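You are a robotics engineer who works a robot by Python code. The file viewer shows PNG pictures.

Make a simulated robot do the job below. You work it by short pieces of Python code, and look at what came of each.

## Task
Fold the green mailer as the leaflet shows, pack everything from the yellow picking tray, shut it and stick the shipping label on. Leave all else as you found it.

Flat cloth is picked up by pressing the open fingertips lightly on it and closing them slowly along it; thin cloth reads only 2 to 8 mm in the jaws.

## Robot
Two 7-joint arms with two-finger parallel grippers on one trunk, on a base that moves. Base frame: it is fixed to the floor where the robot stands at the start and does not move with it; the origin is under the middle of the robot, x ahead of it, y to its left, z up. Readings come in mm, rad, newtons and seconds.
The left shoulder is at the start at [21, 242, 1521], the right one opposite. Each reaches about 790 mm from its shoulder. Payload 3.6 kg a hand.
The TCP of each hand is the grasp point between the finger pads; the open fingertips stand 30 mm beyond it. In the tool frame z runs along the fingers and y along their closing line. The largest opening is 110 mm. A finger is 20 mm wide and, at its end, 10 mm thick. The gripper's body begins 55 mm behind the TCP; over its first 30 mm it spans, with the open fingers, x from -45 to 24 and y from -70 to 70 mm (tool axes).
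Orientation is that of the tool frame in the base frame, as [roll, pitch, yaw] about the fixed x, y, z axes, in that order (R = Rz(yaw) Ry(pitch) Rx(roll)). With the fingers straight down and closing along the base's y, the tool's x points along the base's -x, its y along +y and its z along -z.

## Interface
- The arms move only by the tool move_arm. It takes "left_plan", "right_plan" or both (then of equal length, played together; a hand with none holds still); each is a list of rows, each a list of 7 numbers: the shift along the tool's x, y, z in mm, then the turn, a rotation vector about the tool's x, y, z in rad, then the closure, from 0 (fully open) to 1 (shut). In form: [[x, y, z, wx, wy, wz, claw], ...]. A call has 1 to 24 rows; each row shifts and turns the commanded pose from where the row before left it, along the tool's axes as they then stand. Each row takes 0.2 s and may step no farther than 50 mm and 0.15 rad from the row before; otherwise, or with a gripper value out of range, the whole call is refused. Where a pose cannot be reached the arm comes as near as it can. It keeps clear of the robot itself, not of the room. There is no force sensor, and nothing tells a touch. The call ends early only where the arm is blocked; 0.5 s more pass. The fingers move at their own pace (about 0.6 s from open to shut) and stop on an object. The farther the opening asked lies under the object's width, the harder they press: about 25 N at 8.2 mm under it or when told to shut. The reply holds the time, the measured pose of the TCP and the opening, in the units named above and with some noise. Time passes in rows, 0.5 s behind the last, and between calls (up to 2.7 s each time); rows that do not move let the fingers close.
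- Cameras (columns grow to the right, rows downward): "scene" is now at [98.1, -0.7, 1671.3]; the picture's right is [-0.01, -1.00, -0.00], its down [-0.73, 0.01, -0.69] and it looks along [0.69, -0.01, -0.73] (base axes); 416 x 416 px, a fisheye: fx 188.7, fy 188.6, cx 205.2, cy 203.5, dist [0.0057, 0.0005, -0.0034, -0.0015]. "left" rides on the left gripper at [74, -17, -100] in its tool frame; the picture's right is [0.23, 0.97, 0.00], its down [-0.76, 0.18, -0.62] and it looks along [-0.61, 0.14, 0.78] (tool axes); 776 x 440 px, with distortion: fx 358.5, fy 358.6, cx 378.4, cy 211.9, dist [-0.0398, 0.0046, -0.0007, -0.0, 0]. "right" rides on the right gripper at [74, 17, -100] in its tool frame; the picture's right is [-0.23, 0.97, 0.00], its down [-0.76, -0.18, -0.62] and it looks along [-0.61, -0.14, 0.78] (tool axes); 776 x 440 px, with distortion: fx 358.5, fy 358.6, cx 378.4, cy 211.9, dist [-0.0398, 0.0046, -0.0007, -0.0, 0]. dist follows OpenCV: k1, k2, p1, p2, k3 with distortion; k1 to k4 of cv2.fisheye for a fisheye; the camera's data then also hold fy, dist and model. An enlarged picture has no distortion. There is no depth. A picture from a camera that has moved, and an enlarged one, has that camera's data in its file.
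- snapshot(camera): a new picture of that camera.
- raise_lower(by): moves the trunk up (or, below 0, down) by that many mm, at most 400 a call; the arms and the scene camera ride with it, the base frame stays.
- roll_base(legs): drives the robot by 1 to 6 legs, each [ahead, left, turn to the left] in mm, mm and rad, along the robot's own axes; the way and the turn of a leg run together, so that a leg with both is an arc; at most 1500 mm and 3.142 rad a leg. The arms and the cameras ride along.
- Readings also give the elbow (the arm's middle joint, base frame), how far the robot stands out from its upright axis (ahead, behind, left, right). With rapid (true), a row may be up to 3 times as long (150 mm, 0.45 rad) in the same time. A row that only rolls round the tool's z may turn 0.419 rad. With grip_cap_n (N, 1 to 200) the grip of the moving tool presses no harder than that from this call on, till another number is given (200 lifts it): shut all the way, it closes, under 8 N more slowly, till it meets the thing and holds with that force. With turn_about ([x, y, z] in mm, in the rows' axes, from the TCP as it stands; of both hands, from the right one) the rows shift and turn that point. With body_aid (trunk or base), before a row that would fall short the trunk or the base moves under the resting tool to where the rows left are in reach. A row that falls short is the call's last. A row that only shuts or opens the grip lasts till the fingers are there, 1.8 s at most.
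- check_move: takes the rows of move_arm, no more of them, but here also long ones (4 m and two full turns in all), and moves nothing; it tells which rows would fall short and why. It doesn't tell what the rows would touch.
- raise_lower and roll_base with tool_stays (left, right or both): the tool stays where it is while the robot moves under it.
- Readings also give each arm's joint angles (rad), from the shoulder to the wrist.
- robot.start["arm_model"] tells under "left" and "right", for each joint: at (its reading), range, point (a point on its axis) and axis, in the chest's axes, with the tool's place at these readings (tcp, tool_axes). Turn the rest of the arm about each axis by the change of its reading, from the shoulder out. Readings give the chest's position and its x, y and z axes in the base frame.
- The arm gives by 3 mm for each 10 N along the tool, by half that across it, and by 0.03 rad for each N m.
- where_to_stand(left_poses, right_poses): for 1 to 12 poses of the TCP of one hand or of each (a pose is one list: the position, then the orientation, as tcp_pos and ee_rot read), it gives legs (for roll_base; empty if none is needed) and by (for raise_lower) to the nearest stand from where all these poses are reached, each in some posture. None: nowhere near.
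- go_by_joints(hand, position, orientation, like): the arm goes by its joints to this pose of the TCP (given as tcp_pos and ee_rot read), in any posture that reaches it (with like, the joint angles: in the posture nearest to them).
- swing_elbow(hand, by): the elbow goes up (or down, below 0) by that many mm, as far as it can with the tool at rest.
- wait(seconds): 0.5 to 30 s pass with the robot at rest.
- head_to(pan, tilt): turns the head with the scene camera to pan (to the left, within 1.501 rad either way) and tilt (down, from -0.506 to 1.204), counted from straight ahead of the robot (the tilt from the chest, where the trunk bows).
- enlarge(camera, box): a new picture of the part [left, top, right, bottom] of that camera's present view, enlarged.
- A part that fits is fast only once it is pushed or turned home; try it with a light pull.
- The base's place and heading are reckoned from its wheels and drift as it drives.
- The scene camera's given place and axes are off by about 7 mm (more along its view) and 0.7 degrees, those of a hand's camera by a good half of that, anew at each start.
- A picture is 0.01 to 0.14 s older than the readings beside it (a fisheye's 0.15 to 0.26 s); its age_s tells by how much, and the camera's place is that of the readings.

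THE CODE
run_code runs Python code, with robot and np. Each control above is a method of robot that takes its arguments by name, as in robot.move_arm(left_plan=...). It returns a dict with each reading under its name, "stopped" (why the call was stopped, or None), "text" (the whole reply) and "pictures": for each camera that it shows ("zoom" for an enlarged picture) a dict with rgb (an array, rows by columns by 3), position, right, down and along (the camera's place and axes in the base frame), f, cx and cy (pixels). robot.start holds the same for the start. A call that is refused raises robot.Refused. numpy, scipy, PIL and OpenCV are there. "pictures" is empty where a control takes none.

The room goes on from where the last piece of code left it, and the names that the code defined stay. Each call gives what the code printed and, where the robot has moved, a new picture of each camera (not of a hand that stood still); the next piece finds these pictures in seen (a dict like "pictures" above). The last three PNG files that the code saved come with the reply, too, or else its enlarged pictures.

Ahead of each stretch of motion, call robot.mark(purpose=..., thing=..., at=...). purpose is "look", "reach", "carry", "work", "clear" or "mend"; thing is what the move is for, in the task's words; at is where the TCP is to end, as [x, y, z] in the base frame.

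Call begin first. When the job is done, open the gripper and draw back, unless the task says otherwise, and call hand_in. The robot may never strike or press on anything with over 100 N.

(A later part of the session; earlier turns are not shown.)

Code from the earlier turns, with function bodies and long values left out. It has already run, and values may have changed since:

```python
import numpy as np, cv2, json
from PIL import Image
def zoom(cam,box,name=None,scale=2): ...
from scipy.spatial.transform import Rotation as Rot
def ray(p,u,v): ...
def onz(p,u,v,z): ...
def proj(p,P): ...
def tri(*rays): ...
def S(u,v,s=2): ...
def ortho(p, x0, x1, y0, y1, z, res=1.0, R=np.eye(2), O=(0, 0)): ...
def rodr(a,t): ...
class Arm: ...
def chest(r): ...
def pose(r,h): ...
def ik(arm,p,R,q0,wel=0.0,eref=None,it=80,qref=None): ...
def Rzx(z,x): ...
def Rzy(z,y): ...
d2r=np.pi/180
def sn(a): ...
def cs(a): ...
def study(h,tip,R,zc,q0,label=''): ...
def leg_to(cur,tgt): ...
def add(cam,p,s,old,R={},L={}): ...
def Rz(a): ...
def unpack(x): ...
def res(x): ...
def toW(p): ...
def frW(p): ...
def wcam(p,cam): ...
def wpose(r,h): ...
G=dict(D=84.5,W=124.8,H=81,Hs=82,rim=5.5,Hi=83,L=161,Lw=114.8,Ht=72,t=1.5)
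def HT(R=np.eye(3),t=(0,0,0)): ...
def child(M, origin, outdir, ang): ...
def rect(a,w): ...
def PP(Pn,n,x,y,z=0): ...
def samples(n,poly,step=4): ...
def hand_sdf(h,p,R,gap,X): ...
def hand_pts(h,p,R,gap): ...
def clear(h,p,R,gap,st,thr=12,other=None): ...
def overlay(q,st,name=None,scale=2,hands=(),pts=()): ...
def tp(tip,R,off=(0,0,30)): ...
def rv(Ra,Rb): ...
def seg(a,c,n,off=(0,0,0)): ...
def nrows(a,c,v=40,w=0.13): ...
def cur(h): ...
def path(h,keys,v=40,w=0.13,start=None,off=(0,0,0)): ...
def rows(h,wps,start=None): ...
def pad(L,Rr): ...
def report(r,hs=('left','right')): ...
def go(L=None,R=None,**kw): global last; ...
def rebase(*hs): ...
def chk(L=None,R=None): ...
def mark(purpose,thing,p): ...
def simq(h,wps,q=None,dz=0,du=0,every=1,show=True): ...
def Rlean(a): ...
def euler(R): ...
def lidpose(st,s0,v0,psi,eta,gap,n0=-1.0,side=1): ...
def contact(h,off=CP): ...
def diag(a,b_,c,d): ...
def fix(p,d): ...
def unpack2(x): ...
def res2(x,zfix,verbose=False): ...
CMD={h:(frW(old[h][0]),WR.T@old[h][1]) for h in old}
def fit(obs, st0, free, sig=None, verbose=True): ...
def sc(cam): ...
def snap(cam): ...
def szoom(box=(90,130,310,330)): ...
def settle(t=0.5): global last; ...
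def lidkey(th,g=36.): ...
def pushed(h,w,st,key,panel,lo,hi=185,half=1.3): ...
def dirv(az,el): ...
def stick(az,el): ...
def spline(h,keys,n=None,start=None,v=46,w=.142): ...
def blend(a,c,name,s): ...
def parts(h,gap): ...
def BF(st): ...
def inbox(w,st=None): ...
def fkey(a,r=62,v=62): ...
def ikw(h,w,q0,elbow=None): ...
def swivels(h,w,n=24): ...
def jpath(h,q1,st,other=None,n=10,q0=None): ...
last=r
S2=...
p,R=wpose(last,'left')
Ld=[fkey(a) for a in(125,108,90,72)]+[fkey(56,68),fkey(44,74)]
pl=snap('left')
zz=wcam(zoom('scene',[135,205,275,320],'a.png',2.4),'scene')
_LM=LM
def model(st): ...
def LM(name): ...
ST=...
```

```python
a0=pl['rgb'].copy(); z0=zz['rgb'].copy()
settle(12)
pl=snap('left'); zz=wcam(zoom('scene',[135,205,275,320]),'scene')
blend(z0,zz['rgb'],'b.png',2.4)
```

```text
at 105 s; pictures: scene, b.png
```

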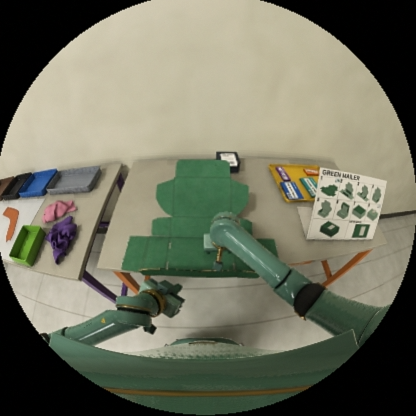

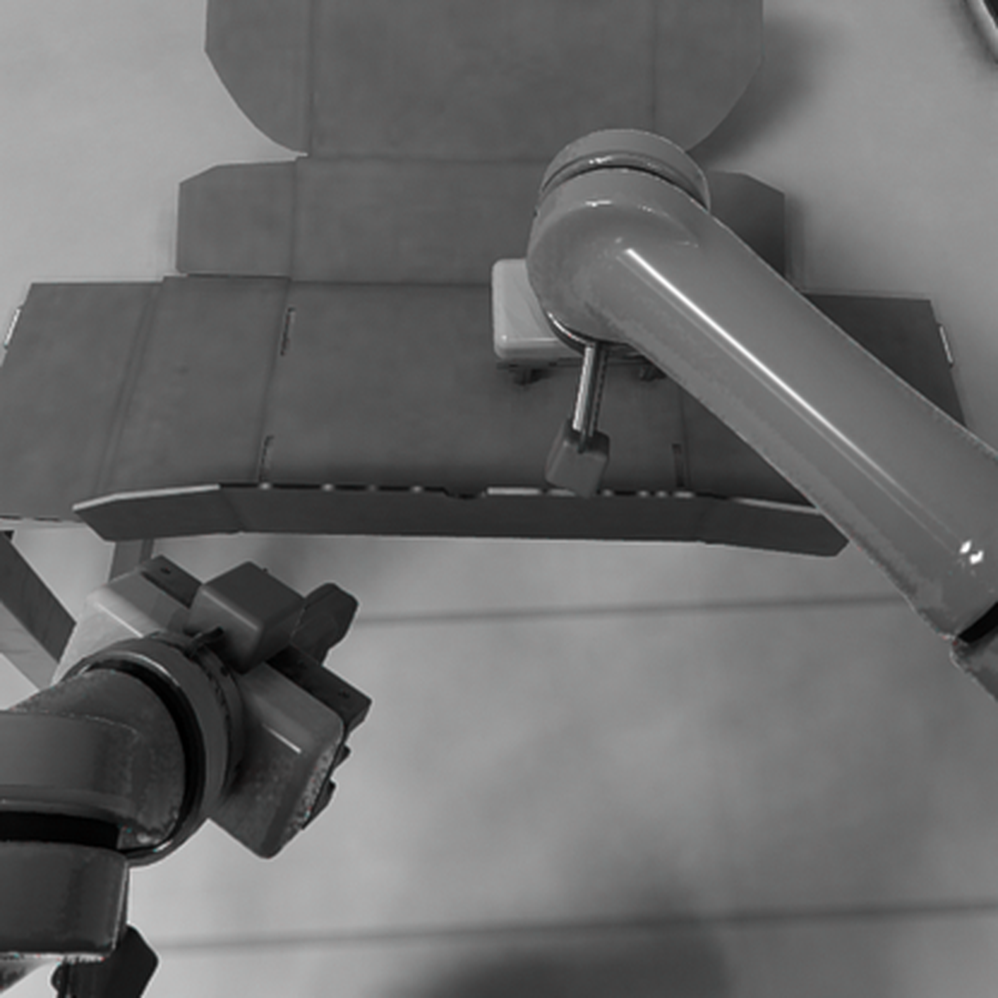

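```python
ST.pop('w',None)
def leanR(back,out,side=1,yaw=0):
    "tool down, its top leaning toward the robot by back and outward by out"
    z=np.array([np.tan(back*d2r),-side*np.tan(out*d2r),-1.]); return Rzx(z,[-cs(yaw),-side*sn(yaw),0])
def efkey(a,side=1,r=58,z=20):
    R=leanR(np.interp(a,[-20,50,130],[18,14,0]),np.interp(a,[-20,50,130],[14,18,18]),side)
    return inbox((*tp([-G['D']-2+r*sn(a),side*(G['W']-1.5+r*cs(a)),z],R),0.))
oth=('right',*wpose(last,'right'),66)
th=-4
for a in(-24,-10,10,30,55,80,100,120,135,142,148):
    w=efkey(a); th=pushed('left',w,ST,'eFL','eFL',th); print(a,th,clear('left',*w,dict(ST,eFL=th),other=oth))
Lb=spline('left',[inbox((*tp([-128,140,32],leanR(26,16)),0.)),efkey(-26)])
for w in Lb: print(clear('left',*w,ST,other=oth))
Lc=[efkey(a) for a in(-10,8,26,44,62,80,98,114,128,138,143)]
chk(L=Lb+Lc); _=simq('left',Lb+Lc,every=3)
```

```text
-24 -4.0 tip+/eFL:10 tip-/eFL:10
-10 1.0 tip-/eFL:1 tip+/eFL:2 fin-/eFL:6 fin+/eFL:7
10 24.0 tip-/eFL:1 tip+/eFL:6 fin-/eFL:7
30 44.0 tip-/eFL:2 fin-/eFL:5 tip+/eFL:8
55 68.0 tip-/eFL:2 fin-/eFL:5 tip+/eFL:10
80 91.0 tip-/eFL:2 fin-/eFL:4 tip+/eFL:11
100 114.0 tip-/eFL:2 fin-/eFL:4 tip+/eFL:10
120 136.0 tip-/eFL:2 fin-/eFL:6 tip+/eFL:8
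135 150.0 tip-/eFL:2 fin-/eFL:6 tip+/eFL:6
142 156.0 tip-/eFL:2 fin-/eFL:5 tip+/eFL:5 fin+/eFL:10
148 161.0 tip-/eFL:1 tip+/eFL:4 fin-/eFL:4 fin+/eFL:9






17 rows: every row is in reach
0 [-0.0, 0.53, -0.83, 2.27, 0.41, -1.42, 0.98] elbow [-467.  387.  188.] wrist [-307.  149.  226.] 
3 [-0.07, 0.56, -0.63, 2.26, 0.63, -1.48, 1.19] elbow [-480.  399.  195.] wrist [-282.  189.  225.] 
6 [0.09, 0.64, -0.52, 2.08, 1.03, -1.57, 1.17] elbow [-436.  420.  210.] wrist [-208.  242.  224.] 
9 [0.27, 0.55, -0.54, 1.87, 1.17, -1.62, 1.1] elbow [-386.  395.  204.] wrist [-146.  235.  224.] 
12 [0.45, 0.4, -0.64, 1.69, 1.3, -1.79, 1.19] elbow [-336.  351.  203.] wrist [-100.  185.  228.] 
15 [0.49, 0.34, -0.7, 1.66, 1.37, -1.89, 1.3] elbow [-326.  330.  201.] wrist [-100.  150.  229.] 
16 [0.48, 0.34, -0.7, 1.68, 1.36, -1.89, 1.31] elbow [-328.  329.  200.] wrist [-104.  147.  229.]
at 105 s; pictures: scene
```

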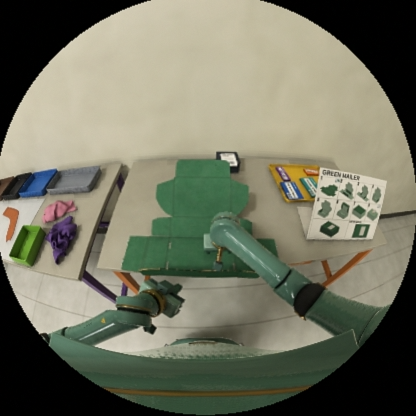

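```python
mark('reach','front left ear of the green mailer',Lb[-1][0])
Lc=[efkey(a) for a in(-10,6,22,40,58,76,94,110,124)]
r=go(L=Lb)
mark('work','front left ear of the green mailer',efkey(142)[0])
r=go(L=Lc); report(settle(),('left',))
pl=snap('left'); pr=snap('right')
zz=wcam(zoom('scene',[135,205,275,320],'a.png',2.4),'scene')
```

```text
t 106.7 stopped: None | []
 left: tcp [-171.7  186.9   47.5] err [-0.1 -1.7 -0.3] rot [2. 2. 4.] gap 0.0 q [0.037, 0.632, -0.518, 2.128, 0.976, -1.587, 1.196] elbow [-448.  421.  208.]
 right: tcp [-51.4 -66.4  32.8] err [-0.3  1.6  5.3] rot [-2. -3. -5.] gap 65.8 q [0.564, 0.117, -0.803, 1.456, 0.843, -1.866, 1.349] elbow [-315. -251.  203.]
t 108.8 stopped: None | []
 left: tcp [-95.6 102.7  50.5] err [-1.4  0.6  2. ] rot [ 1. -2.  1.] gap 0.0 q [0.492, 0.361, -0.686, 1.658, 1.368, -1.871, 1.265] elbow [-325.  336.  205.]
 right: tcp [-51.3 -66.4  32.8] err [-0.2  1.6  5.3] rot [-2. -3. -7.] gap 65.8 q [0.564, 0.117, -0.803, 1.456, 0.845, -1.866, 1.351] elbow [-315. -251.  203.]
t 109.3 stopped: None | []
 left: tcp [-95.3 102.9  50.5] err [-1.1  0.8  2. ] rot [-1. -2.  0.] gap 0.0 q [0.49, 0.361, -0.684, 1.658, 1.368, -1.869, 1.264] elbow [-325.  336.  205.]
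at 109 s; pictures: scene, left, a.png
```

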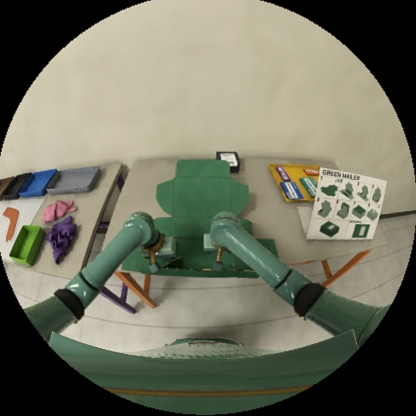

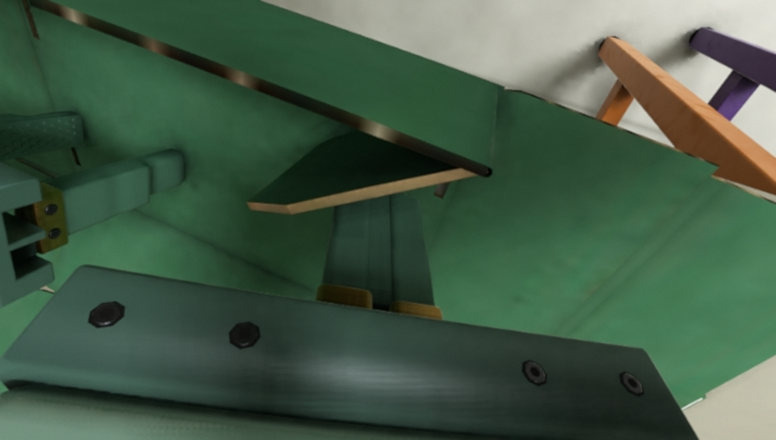

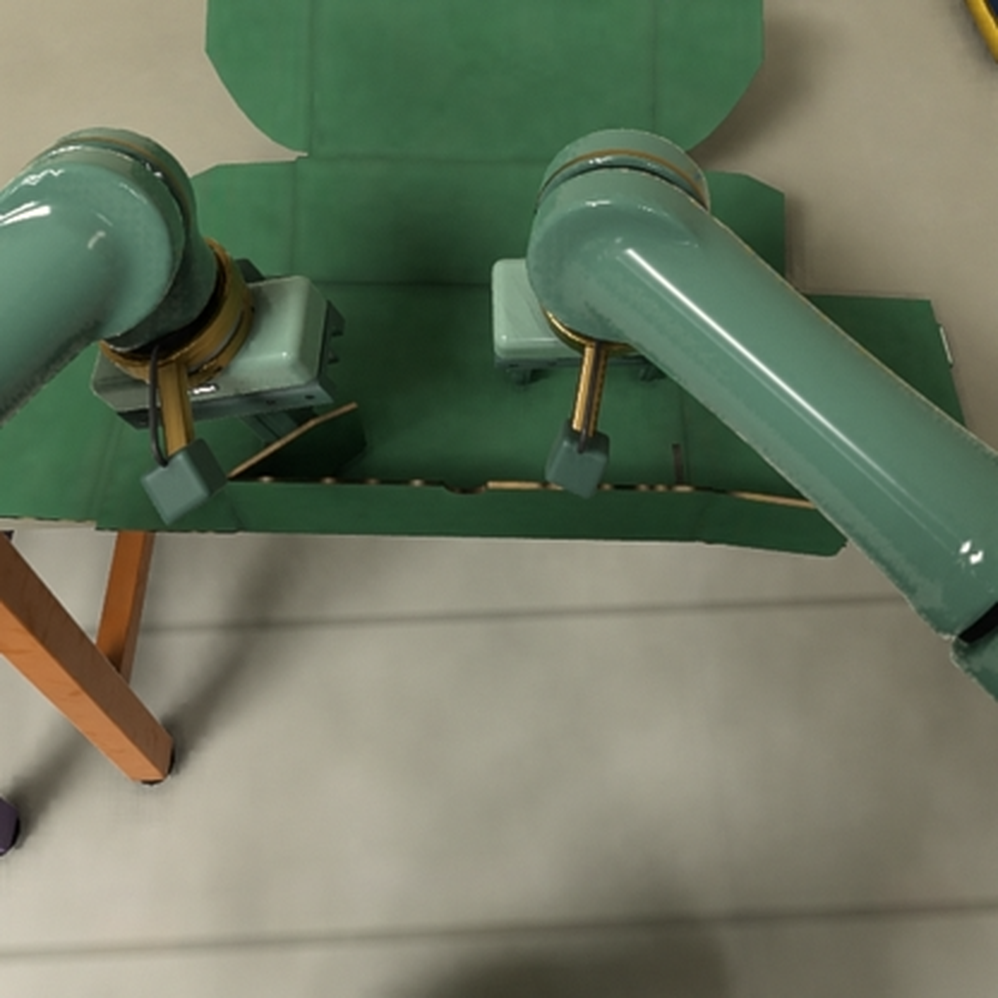

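```python
r=go(L=[efkey(132),efkey(138)]); report(settle(1.5),('left',))
pl0=snap('left')
Ld=[efkey(a) for a in(120,100,80,60,42)]
r=go(L=Ld); settle(0.6)
pl=snap('left')
Image.fromarray(pl0['rgb']).resize((1164,660),Image.LANCZOS).save('b.png')
zz=wcam(zoom('scene',[135,205,275,320],'a.png',2.4),'scene')
```

```text
t 110.8 stopped: None | []
 left: tcp [-103.3   92.2   49.8] err [0.2 0.4 1.3] rot [ 0. -4.  7.] gap 0.0 q [0.489, 0.346, -0.705, 1.67, 1.37, -1.887, 1.304] elbow [-321.  329.  202.]
 right: tcp [-51.3 -66.4  32.8] err [-0.2  1.6  5.3] rot [-2. -3. -7.] gap 65.8 q [0.564, 0.117, -0.803, 1.456, 0.845, -1.866, 1.351] elbow [-315. -251.  203.]
t 112.3 stopped: None | []
 left: tcp [-103.2   92.1   49.9] err [0.3 0.3 1.4] rot [ 0. -4.  7.] gap 0.0 q [0.489, 0.346, -0.705, 1.67, 1.37, -1.887, 1.304] elbow [-321.  329.  202.]
t 113.8 stopped: None | []
 left: tcp [-108.2  176.6   50.1] err [-2.2 -1.2  2.3] rot [2. 1. 0.] gap 0.0 q [0.267, 0.56, -0.546, 1.89, 1.173, -1.62, 1.115] elbow [-388.  397.  204.]
 right: tcp [-51.3 -66.4  32.8] err [-0.2  1.6  5.3] rot [-2. -3. -5.] gap 65.8 q [0.564, 0.117, -0.803, 1.454, 0.843, -1.862, 1.349] elbow [-315. -257.  200.]
at 114 s; pictures: scene, left, b.png, a.png
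```

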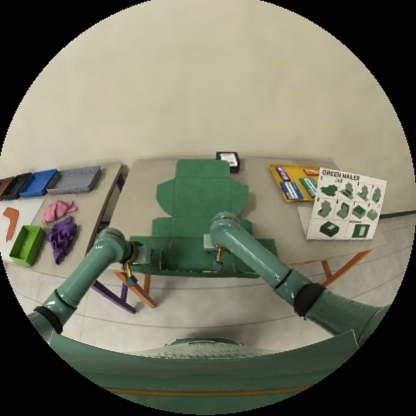

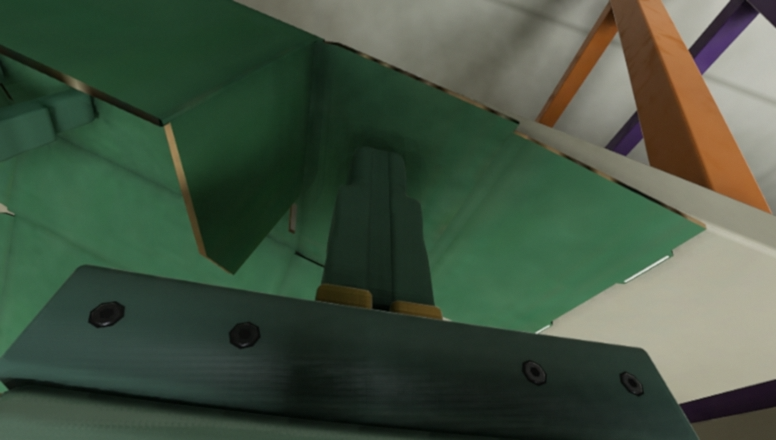

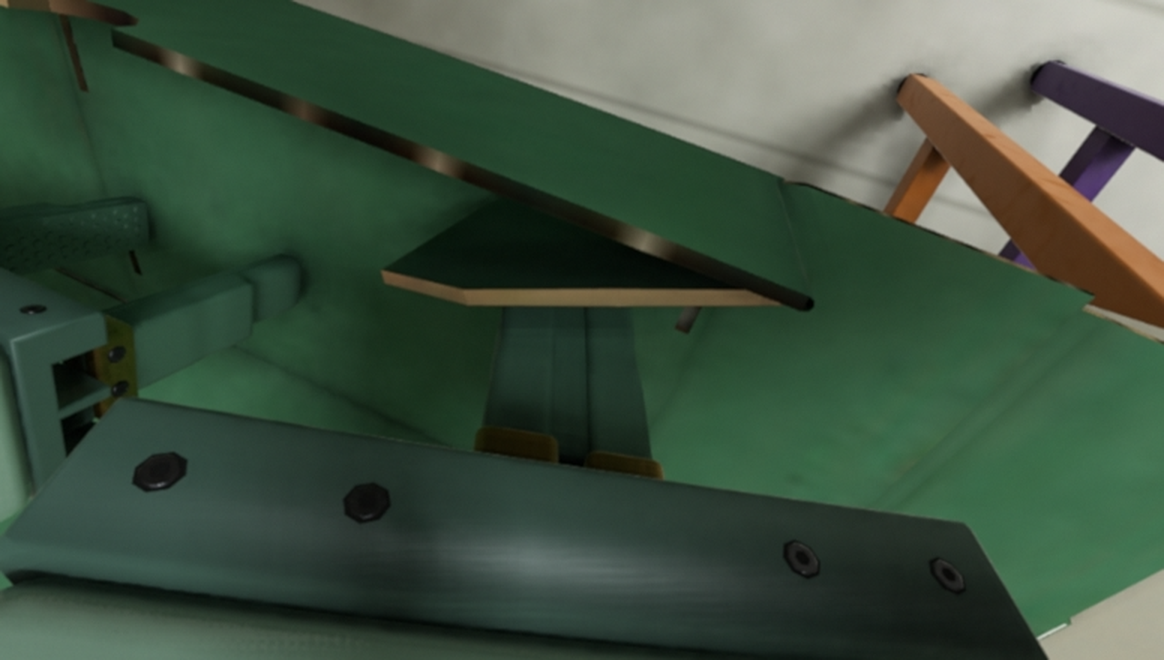

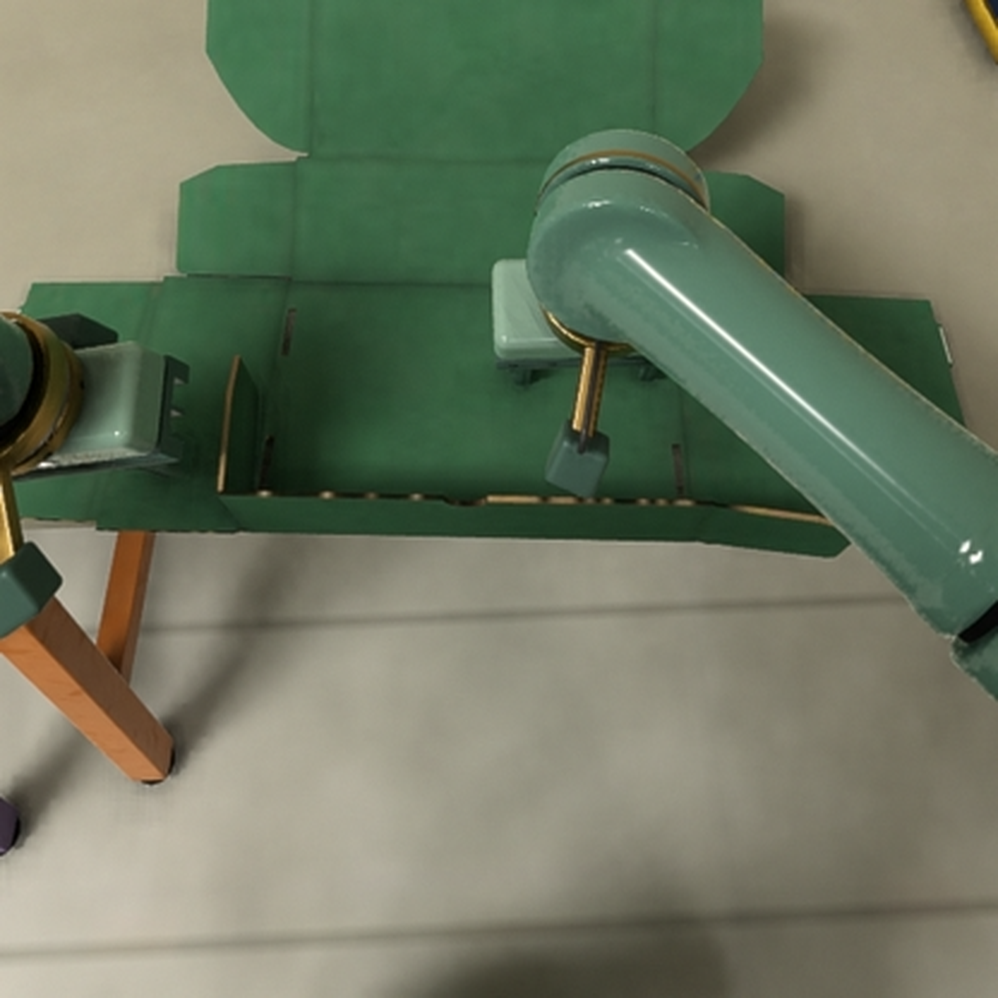

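```python
Sp=fit([(wcam(pl0,'left'),1.5,dict(eFtipL=(383,276),eFchL=(466,297),frontCL=(810,303),baseFL=(785,180),rimFL=(1092,296),innBL=(1030,645)))],dict(ST,eFL=150),['w','F','eFL','u','v'],sig=dict(w=1,u=1,v=1))
ST=fit([(zz,2.4,dict(baseBL=(289,278),slotBL=(289,332),innBL=(32,284),innBR=(930,299),eFtipL=(238,356),eFchL=(229,390),frontCL=(220,492))),
        (wcam(pl,'left'),1,dict(frontCL=(162,123),eFchL=(203,253),eFtipL=(234,273),baseFL=(322,41),rimFL=(520,123),innFL=(706,228),baseBL=(296,254)))],dict(ST,eFL=85),['u','v','yaw','w','F','eFL'],sig=dict(w=1.5))
ST.pop('w'); _=overlay(wcam(pl,'left'),ST,'b.png',1.5)
```

```text
{'w': '-1.4+-0.9', 'F': '84.0+-0.9', 'eFL': '153.9+-0.9', 'u': '-58.6+-1.1', 'v': '1.0+-0.5'}
   {'eFtipL': (0, 0), 'eFchL': (0, 0), 'frontCL': (0, 0), 'baseFL': (-1, -3), 'rimFL': (4, -1), 'innBL': (-32, 12)}
{'u': '-58.3+-0.7', 'v': '1.3+-0.4', 'yaw': '-3.5+-0.1', 'w': '-1.4+-0.6', 'F': '82.1+-0.6', 'eFL': '84.9+-0.5'}
   {'baseBL': (2, -2), 'slotBL': (0, -1), 'innBL': (2, -3), 'innBR': (-1, -1), 'eFtipL': (0, 0), 'eFchL': (0, 1), 'frontCL': (-1, -1)}
   {'frontCL': (0, 0), 'eFchL': (1, 0), 'eFtipL': (0, -1), 'baseFL': (-1, -3), 'rimFL': (1, 0), 'innFL': (3, 1), 'baseBL': (0, -1)}
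at 114 s; pictures: b.png
```

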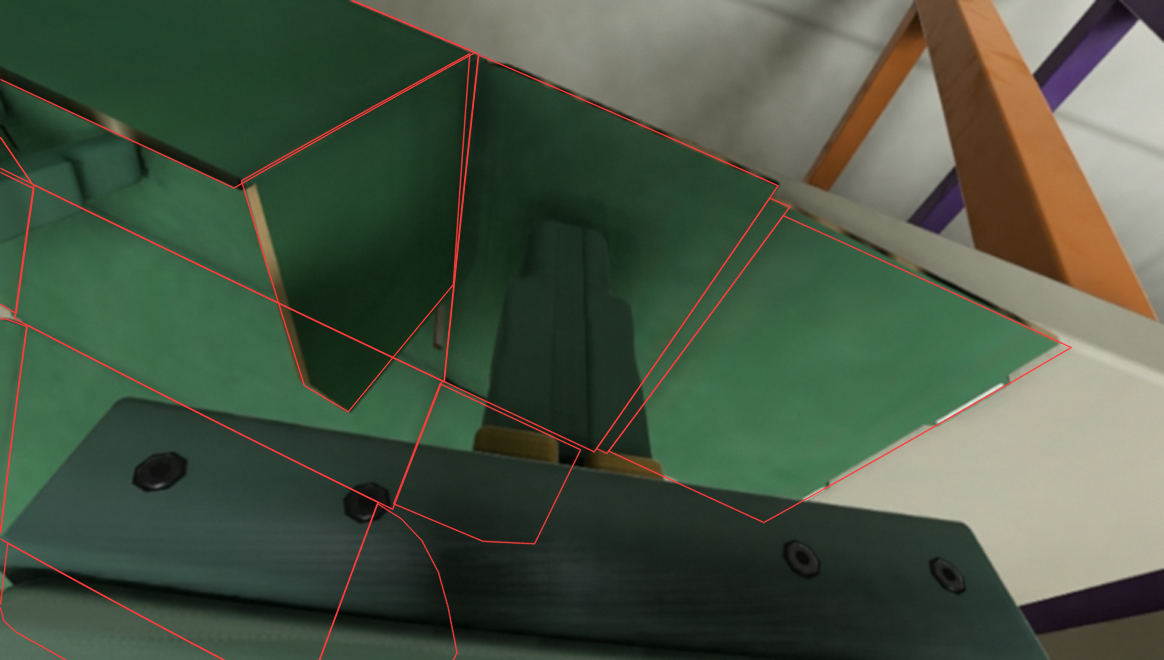

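```python
ST.update(u=-59.8,v=1.0,yaw=-3.3)
p,R=wpose(last,'left')
for du in(0,35,70): print(clear('left',p+[du,-1,0],R,0,ST,thr=20))
mark('reach','back left ear of the green mailer',[70,195,45])
r=robot.roll_base(legs=[[70,0,0]],tool_stays='right'); last=r; print(r['text']); rebase('left'); report(settle())
zz=szoom(); _=overlay(zz,ST,'a.png',2.3)
```

```text
tip+/sL:15 tip+/TABLE:17 tip-/sL:19 tip-/TABLE:20
tip+/sL:16 tip+/TABLE:17 tip-/sL:19 tip-/TABLE:20
tip+/sL:15 tip+/TABLE:17 tip-/sL:19 tip-/TABLE:20
time_s: 116.4
left_tcp_pos: [733.0, 173.8, 851.2]
left_ee_rot: [-2.83, 0.227, 2.74]
left_finger_gap: 0.0
left_joint angles: [0.269, 0.559, -0.546, 1.888, 1.175, -1.623, 1.117]
left_elbow: [568.9, 488.2, 1008.0]
right_tcp_pos: [623.9, -42.6, 833.7]
right_ee_rot: [3.141, 0.247, 2.718]
right_finger_gap: 65.8
right_joint angles: [0.382, 0.168, -0.815, 1.723, 0.817, -1.998, 1.473]
right_elbow: [313.7, -129.1, 975.9]
trunk travel left (down, up): [-386.0, 377.0]
robot x, y, heading: [286.5, 184.8, -0.439]
stands out: [440.0, 313.0, 470.0, 339.0]
chest position: [313.0, 172.7, 1272.6]
chest axes: [[0.9018, -0.4244, -0.081], [0.4258, 0.9048, -0.0001], [0.0733, -0.0344, 0.9967]]
head pan, tilt: [-0.007, 0.813]
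t 117.0 stopped: None | []
 left: tcp [-40.5 175.1  49.5] err [ 0.5  0.  -0.2] rot [0. 0. 0.] gap 0.0 q [0.269, 0.559, -0.546, 1.888, 1.175, -1.625, 1.119] elbow [-319.  396.  206.]
 right: tcp [-51.5 -66.7  33.2] err [-0.4  1.3  5.7] rot [-2. -6. -6.] gap 66.0 q [0.38, 0.168, -0.813, 1.724, 0.817, -2.002, 1.475] elbow [-299. -273.  179.]
at 117 s; pictures: scene, left, a.png
```

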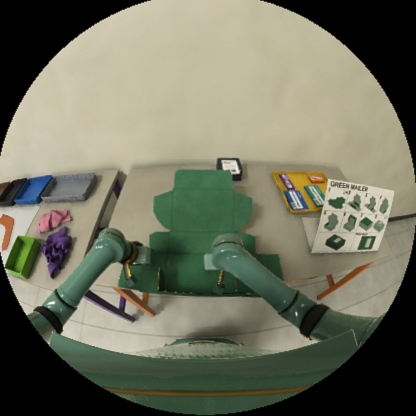

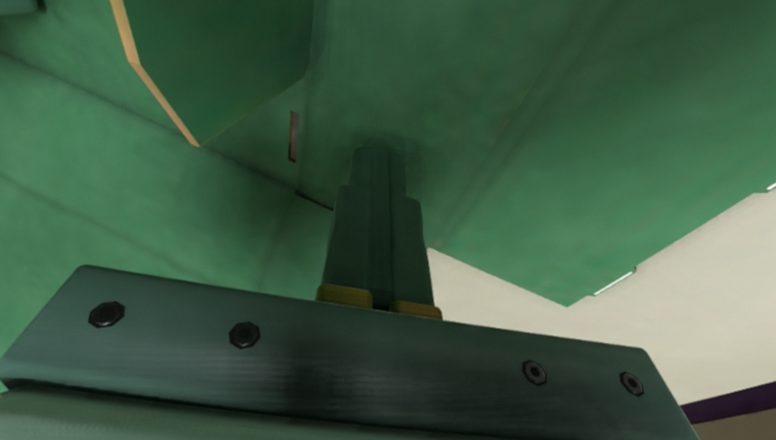

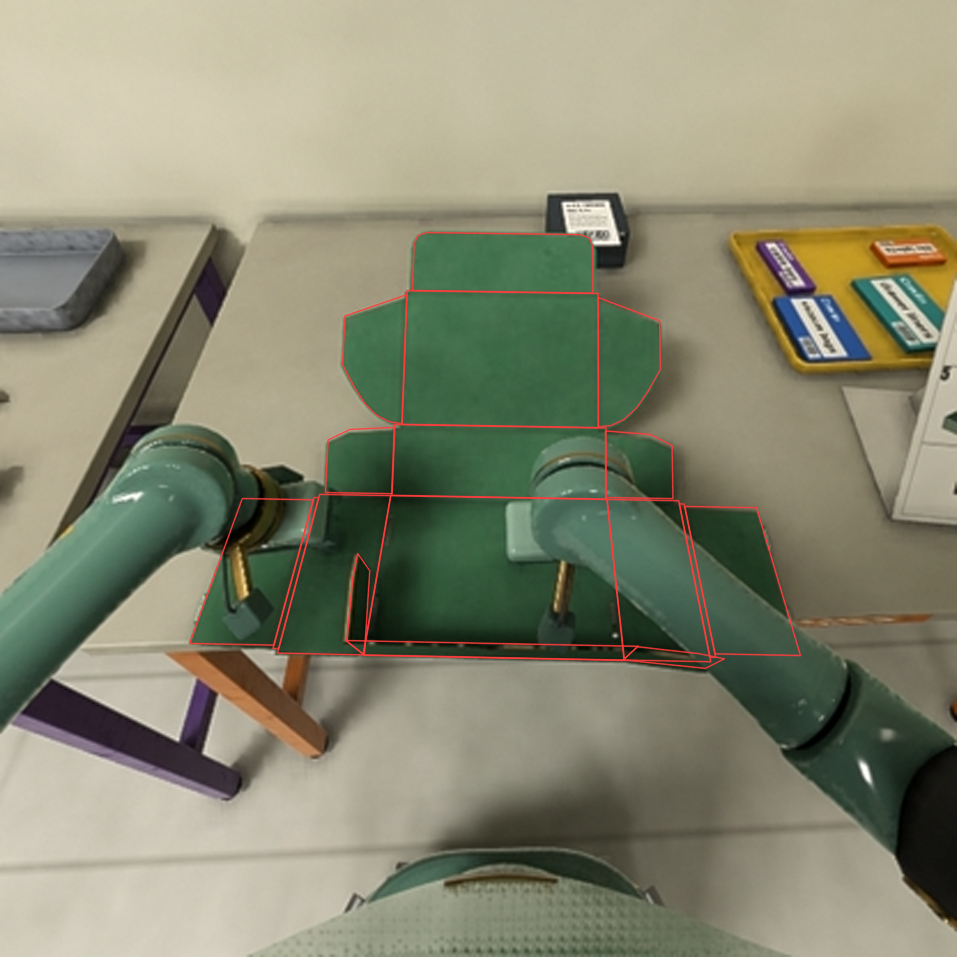

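```python
def ebkey(a,st=None,side=1,s0=54,eta=None,r=None,dn=0):
    M=model(st or ST)['B'][0]; s_,v_,n_=M[:3,0],M[:3,1]*side,M[:3,2]
    r=r or np.interp(a,[-20,20],[64,58]); eta=eta or np.interp(a,[-20,60,140],[40,45,58])
    z=-v_*cs(eta)-n_*sn(eta)+0.12*s_; R=Rzx(z,-s_)
    return (*tp(M[:3,3]+s_*s0+v_*(G['W']-1.5+r*cs(a))+n_*(r*sn(a)+dn),R),0.)
oth=('right',*wpose(last,'right'),66)
th=0
for a in(-19,-10,10,30,55,80,100,120,135,142,148):
    w=ebkey(a); th=pushed('left',w,ST,'eBL','eBL',th); print(a,th,clear('left',*w,dict(ST,eBL=th),other=oth))
for B in(30,24):
    w=ebkey(150,dict(ST,B=B)); print(B,clear('left',*w,dict(ST,B=B,eBL=155),other=oth))
E0=ebkey(-19); E1=(E0[0]+[0,24,6],E0[1],0.); E2=(E0[0]+[-40,28,22],Rot.from_matrix(E0[1]).as_matrix(),0.)
Lb=spline('left',[E2,E1,E0])
for w in Lb: print(np.round(w[0]),clear('left',*w,ST,other=oth))
Lc=[ebkey(a) for a in(-8,6,22,40,58,76,94,110,124,136,146)]
chk(L=Lb+Lc); _=simq('left',Lb+Lc,every=3)
```

```text
-19 11.0 body/TABLE:-5 fin-/eBL:1 cam/iL:2 cam/TABLE:2 tip+/TABLE:5 tip-/eBL:8 tip-/TABLE:11
-10 17.0 fin-/eBL:1 body/TABLE:4 tip-/eBL:7 cam/iL:9 cam/TABLE:10
10 27.0 tip-/eBL:2 fin-/eBL:4 tip+/eBL:12
30 42.0 tip-/eBL:2 fin-/eBL:7 tip+/eBL:12
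55 42.0 tip+/eBL:3 fin+/eBL:8
80 42.0 
100 42.0 
120 42.0 cam/eFL:10
135 42.0 cam/eFL:-3
142 42.0 cam/eFL:-8
148 42.0 cam/eFL:-11 body/eBL:12
30 cam/eFL:-2 tip+/eBL:3 tip-/eBL:4
24 tip+/eBL:3 tip-/eBL:4 cam/eFL:10
[-38. 194.  51.] 
[-29. 208.  52.] 
[-15. 218.  52.] 
[  4. 224.  52.] 
[ 25. 227.  52.] 
[ 61. 226.  46.] tip-/eBL:7 tip+/eBL:8 body/TABLE:11
[ 77. 199.  30.] body/TABLE:-5 tip-/eBL:-4 fin-/eBL:1 cam/iL:2 cam/TABLE:2 tip+/TABLE:5 tip+/eBL:5 fin+/eBL:5 tip-/TABLE:11
18 rows: every row is in reach
0 [0.19, 0.63, -0.46, 1.89, 1.2, -1.4, 0.89] elbow [-342.  415.  212.] wrist [-92. 271. 216.] 
3 [0.15, 0.64, -0.32, 1.62, 1.65, -1.01, 0.04] elbow [-351.  423.  216.] wrist [-75. 353. 168.] 
6 [0.4, 0.41, -0.3, 1.11, 1.95, -1.1, -0.47] elbow [-281.  360.  203.] wrist [ -5. 349. 114.] 
9 [0.28, 0.52, -0.33, 1.44, 1.81, -0.99, -0.24] elbow [-316.  390.  204.] wrist [-36. 337. 154.] 
12 [0.21, 0.56, -0.41, 1.73, 1.44, -0.88, 0.14] elbow [-334.  399.  204.] wrist [-68. 286. 192.] 
15 [0.22, 0.41, -0.47, 1.8, 1.0, -0.95, 0.46] elbow [-331.  355.  184.] wrist [-78. 217. 201.] 
17 [0.24, 0.33, -0.49, 1.75, 0.88, -0.96, 0.49] elbow [-326.  332.  177.] wrist [-73. 192. 192.]
at 117 s; pictures: scene
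```

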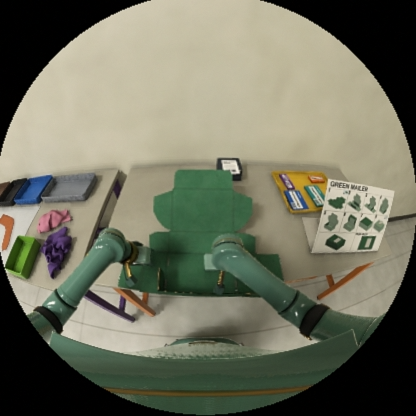

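```python
def ebkey(a,st=None,side=1,s0=53,r=None,dn=0):
    M=model(st or ST)['B'][0]; s_,v_,n_=M[:3,0],M[:3,1]*side,M[:3,2]
    r=r or np.interp(a,[-20,20],[66,58]); az=np.interp(a,[-20,140],[-86,-72]); el=np.interp(a,[-20,60,140],[46,50,58])
    R=Rzx(dirv(az*side,el),[-1,0,0])
    return (*tp(M[:3,3]+s_*np.interp(a,[0,70],[s0,42])+v_*(G['W']-1.5+r*cs(a))+n_*(r*sn(a)+dn),R),0.)
th=0
for a in list(range(-18,150,8)):
    w=ebkey(a); th=pushed('left',w,ST,'eBL','eBL',th); print(a,th,clear('left',*w,dict(ST,eBL=th),other=oth))
for B in(30,24):
    w=ebkey(144,dict(ST,B=B)); print(B,clear('left',*w,dict(ST,B=B,eBL=155),other=oth))
E0=ebkey(-16); E1=(E0[0]+[0,28,3],E0[1],0.); E2=(E0[0]+[-35,34,16],E0[1],0.)
Lb=spline('left',[E2,E1],v=30)+seg(E1,E0,2)
for w in Lb: print(np.round(w[0]),clear('left',*w,ST,other=oth))
Lc=[ebkey(a) for a in(-8,6,22,40,58,76,94,110,124,136,144)]
chk(L=Lb+Lc); _=simq('left',Lb+Lc,every=3)
```

```text
-18 13.0 fin-/eBL:2 tip-/eBL:8 tip+/TABLE:10
-10 19.0 fin-/eBL:1 tip-/eBL:7
-2 26.0 fin-/eBL:2 tip-/eBL:8
6 27.0 fin-/eBL:1 tip-/eBL:1 tip+/eBL:10 fin+/eBL:11
14 34.0 fin-/eBL:2 tip-/eBL:2 tip+/eBL:11
22 40.0 tip-/eBL:2 fin-/eBL:3 tip+/eBL:11
30 46.0 tip-/eBL:2 fin-/eBL:4 tip+/eBL:11
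38 52.0 tip-/eBL:1 fin-/eBL:6 tip+/eBL:10
46 60.0 tip-/eBL:1 fin-/eBL:9 tip+/eBL:10
54 67.0 tip-/eBL:2 tip+/eBL:10 fin-/eBL:11
62 74.0 tip-/eBL:2 tip+/eBL:10
70 82.0 tip-/eBL:2 tip+/eBL:10
78 89.0 tip-/eBL:2 tip+/eBL:10
86 96.0 tip-/eBL:2 tip+/eBL:9
94 103.0 tip-/eBL:2 tip+/eBL:9
102 110.0 tip-/eBL:2 tip+/eBL:8
110 118.0 tip-/eBL:2 tip+/eBL:7
118 125.0 tip-/eBL:1 tip+/eBL:6
126 133.0 tip-/eBL:2 tip+/eBL:5
134 140.0 tip-/eBL:1 tip+/eBL:4
142 148.0 tip-/eBL:2 tip+/eBL:3
30 tip+/eBL:8 tip-/eBL:8
24 tip+/eBL:9 tip-/eBL:9
[-30. 195.  53.] 
[-17. 210.  55.] 
[ -0. 221.  56.] 
[ 18. 229.  56.] 
[ 38. 232.  57.] 
[ 60. 232.  55.] 
[ 86. 227.  44.] tip-/eBL:7
[ 86. 213.  42.] tip-/eBL:-1 tip+/eBL:7
[ 86. 199.  41.] tip-/eBL:-5 tip+/eBL:-1 fin-/eBL:5 fin+/eBL:6 tip+/TABLE:12
20 rows: every row is in reach
0 [0.28, 0.6, -0.49, 1.83, 1.32, -1.57, 1.01] elbow [-318.  408.  214.] wrist [-66. 267. 225.] 
3 [0.42, 0.59, -0.41, 1.46, 1.71, -1.57, 0.69] elbow [-282.  406.  228.] wrist [ -1. 340. 209.] 
6 [0.71, 0.41, -0.41, 0.88, 1.84, -1.64, 0.42] elbow [-205.  355.  250.] wrist [ 76. 358. 181.] 
9 [0.67, 0.41, -0.43, 1.01, 1.8, -1.6, 0.51] elbow [-214.  353.  240.] wrist [ 69. 329. 186.] 
12 [0.53, 0.51, -0.46, 1.42, 1.73, -1.56, 0.77] elbow [-253.  383.  229.] wrist [ 26. 305. 226.] 
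15 [0.51, 0.49, -0.55, 1.63, 1.54, -1.54, 1.02] elbow [-258.  374.  221.] wrist [ -2. 242. 250.] 
18 [0.56, 0.38, -0.63, 1.58, 1.38, -1.55, 1.1] elbow [-241.  342.  216.] wrist [  2. 189. 245.] 
19 [0.56, 0.36, -0.64, 1.55, 1.35, -1.54, 1.09] elbow [-238.  335.  216.] wrist [  6. 182. 241.]
at 117 s; pictures: scene
```

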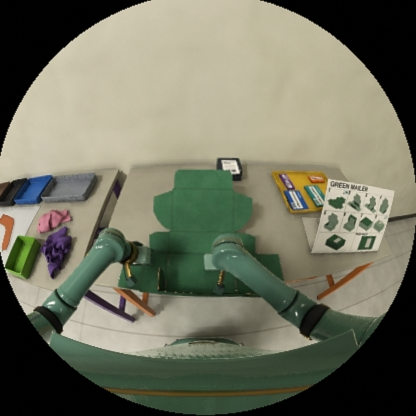

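```python
def ebkey(be,st=None,side=1,s0=51):
    M=model(st or ST)['B'][0]; s_,v_,n_=M[:3,0],M[:3,1]*side,M[:3,2]
    az=np.interp(be,[0,150],[-86,-72]); el=np.interp(be,[0,70,150],[44,50,58]); R=Rzx(dirv(az*side,el),[-1,0,0])
    s=np.interp(be,[30,80],[s0,42]); O=M[:3,3]+s_*s+v_*(G['W']-1.5); e=v_*cs(be)+n_*sn(be); nn=-v_*sn(be)+n_*cs(be)
    if be<=38: return (*tp(O+77*e-1.5*nn,R,(0,-10*side,13)),0.)
    return (*tp(O+60*e-2.5*nn,R,(0,-10*side*np.clip((150-be)/40,0,1),30)),0.)
th=0
for a in (-4,0,10,20,30,38,46,60,75,90,105,120,135,150,156):
    w=ebkey(a); th=pushed('left',w,ST,'eBL','eBL',th); print(a,th,np.round(w[0]),clear('left',*w,dict(ST,eBL=th),other=oth))
E0=ebkey(-5); E1=(E0[0]+[1,17,7],E0[1],0.); E2=(E0[0]+[-35,26,16],E0[1],0.)
Lb=spline('left',[E2,E1],v=30)+seg(E1,E0,2)
for w in Lb: print(np.round(w[0]),clear('left',*w,ST,other=oth))
```

```text
-4 1.0 [ 80. 209.  28.] tip+/TABLE:0 tip-/eBL:1 fin-/eBL:4 tip-/TABLE:7 tip+/eBL:10
0 5.0 [ 77. 209.  33.] tip-/eBL:2 tip+/TABLE:4 fin-/eBL:5 tip+/eBL:10 tip-/TABLE:12
10 15.0 [ 69. 209.  44.] tip-/eBL:2 fin-/eBL:6 tip+/eBL:11
20 24.0 [ 60. 206.  54.] tip-/eBL:2 fin-/eBL:7 tip+/eBL:10
30 34.0 [ 53. 201.  64.] tip-/eBL:2 fin-/eBL:8 tip+/eBL:11
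38 42.0 [ 46. 196.  71.] tip-/eBL:2 fin-/eBL:9 tip+/eBL:11
46 49.0 [ 45. 189.  79.] tip-/eBL:1 fin-/eBL:9 tip+/eBL:10
60 63.0 [ 36. 177.  86.] tip-/eBL:2 tip+/eBL:11
75 76.0 [ 29. 163.  90.] tip-/eBL:2 tip+/eBL:10
90 90.0 [ 25. 147.  92.] tip-/eBL:2 tip+/eBL:9
105 104.0 [ 25. 131.  92.] tip-/eBL:1 tip+/eBL:8
120 121.0 [ 27. 114.  90.] tip-/eBL:2 tip+/eBL:6
135 138.0 [31. 97. 85.] tip-/eBL:2 tip+/eBL:4
150 153.0 [38. 82. 78.] tip-/eBL:2 tip+/eBL:2
156 159.0 [41. 79. 73.] tip+/eBL:2 tip-/eBL:2
[-35. 194.  50.] 
[-25. 209.  49.] 
[-13. 220.  48.] 
[  2. 228.  47.] 
[ 19. 232.  46.] 
[ 36. 234.  44.] 
[ 56. 233.  41.] tip-/eBL:12
[ 82. 226.  34.] tip+/TABLE:6 tip-/eBL:8
[ 81. 217.  31.] tip+/TABLE:3 tip-/eBL:4 tip-/TABLE:10
[ 81. 209.  27.] tip+/TABLE:-1 tip-/eBL:1 fin-/eBL:4 tip-/TABLE:6 tip+/eBL:10
at 117 s; pictures: none, as the robot has not moved
```

```python
def ebkey(be,st=None,side=1,s0=55):
    M=model(st or ST)['B'][0]; s_,v_,n_=M[:3,0],M[:3,1]*side,M[:3,2]
    az=np.interp(be,[0,150],[-86,-72]); el=np.interp(be,[0,70,150],[42,50,58]); R=Rzx(dirv(az*side,el),[-1,0,0])
    s=np.interp(be,[5,60],[s0,42]); O=M[:3,3]+s_*s+v_*(G['W']-1.5); e=v_*cs(be)+n_*sn(be); nn=-v_*sn(be)+n_*cs(be)
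    if be<=38: return (*tp(O+77*e-1.5*nn,R,(0,-10*side,np.interp(be,[0,25],[18,12]))),0.)
    return (*tp(O+59*e-2.5*nn,R,(0,-10*side*np.clip((150-be)/40,0,1),30)),0.)
E0=ebkey(-3); E1=(E0[0]+[1,15,5],E0[1],0.); E2=(E0[0]+[-35,26,14],E0[1],0.)
Lb=spline('left',[E2,E1],v=34)+seg(E1,E0,2)
for w in Lb: print(np.round(w[0]),clear('left',*w,ST,other=oth))
chk(L=Lb+[ebkey(a) for a in(20,60,100,150)])
mark('reach','back left ear of the green mailer',E0[0]); r=go(L=Lb); settle()
pl=snap('left'); _=overlay(wcam(pl,'left'),ST,'b.png',1.5)
```

```text
[-34. 199.  50.] 
[-23. 216.  50.] 
[ -7. 228.  49.] 
[ 11. 235.  49.] 
[ 31. 238.  49.] 
[ 53. 238.  48.] 
[ 83. 228.  40.] tip-/eBL:6 tip+/TABLE:12
[ 83. 220.  37.] tip-/eBL:2 tip+/TABLE:9 tip+/eBL:11
[ 82. 213.  35.] tip-/eBL:-0 tip+/TABLE:7 tip+/eBL:8 fin-/eBL:11
13 rows: every row is in reach
t 119.7 stopped: None | []
 left: tcp [ 80.7 214.6  36.3] err [-1.3  2.   1.6] rot [ 2. -2. -0.] gap 0.0 q [0.696, 0.394, -0.405, 0.838, 1.897, -1.621, 0.351] elbow [-206.  350.  245.]
 right: tcp [-51.8 -66.7  33.2] err [-0.8  1.3  5.7] rot [ 1. -6. -7.] gap 65.7 q [0.38, 0.168, -0.813, 1.724, 0.817, -2.002, 1.473] elbow [-299. -271.  180.]
at 120 s; pictures: scene, left, b.png
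```

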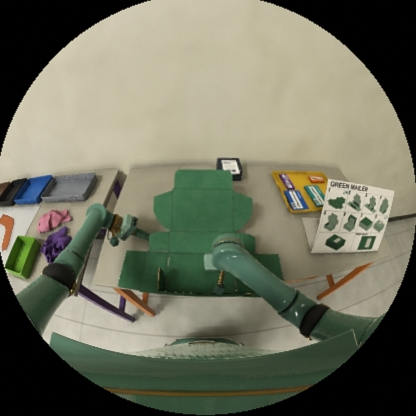

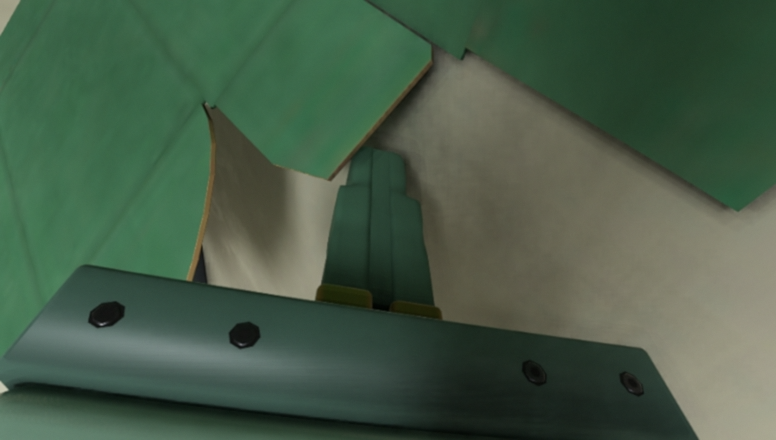

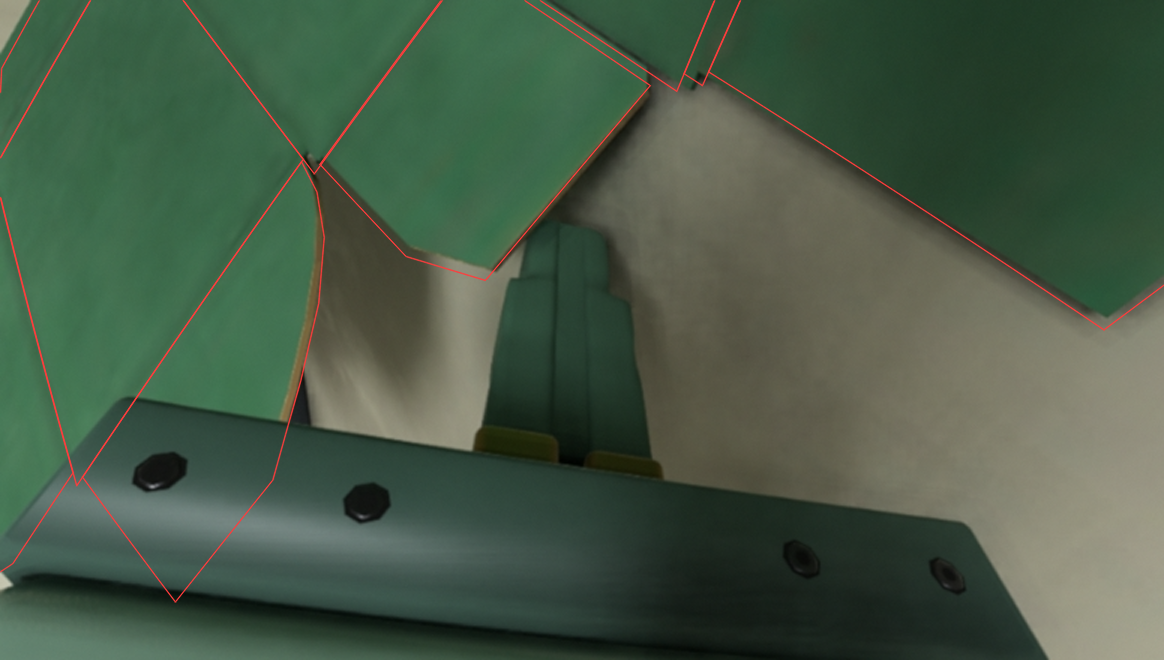

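```python
def sh(w,d): return (w[0]+np.array(d,float),w[1],w[2])
Lc=[sh(ebkey(a),[-1,-6*np.clip((70-a)/50,0,1),-1.5*(a<5)]) for a in(-1,8,20,33,47,62,78,94,110,125,138,148,154)]
mark('work','back left ear of the green mailer',Lc[-1][0]); r=go(L=Lc); report(settle(),('left',))
pl=snap('left'); _=overlay(wcam(pl,'left'),dict(ST,eBL=155),'b.png',1.5)
zz=wcam(zoom('scene',[125,185,265,300],'a.png',2.4),'scene')
```

```text
t 123.2 stopped: None | []
 left: tcp [40.8 81.7 76. ] err [1.6 0.7 1.4] rot [-1. -3.  0.] gap 0.0 q [0.576, 0.353, -0.654, 1.527, 1.344, -1.515, 1.08] elbow [-236.  334.  218.]
 right: tcp [-51.9 -66.7  33.2] err [-0.8  1.3  5.7] rot [ 1. -6. -7.] gap 65.8 q [0.38, 0.168, -0.813, 1.726, 0.817, -2.004, 1.475] elbow [-300. -271.  179.]
t 123.8 stopped: None | []
 left: tcp [40.5 81.5 75.6] err [1.4 0.5 1. ] rot [-1. -3.  0.] gap 0.0 q [0.574, 0.353, -0.654, 1.527, 1.344, -1.513, 1.08] elbow [-239.  335.  217.]
at 124 s; pictures: scene, left, b.png, a.png
```

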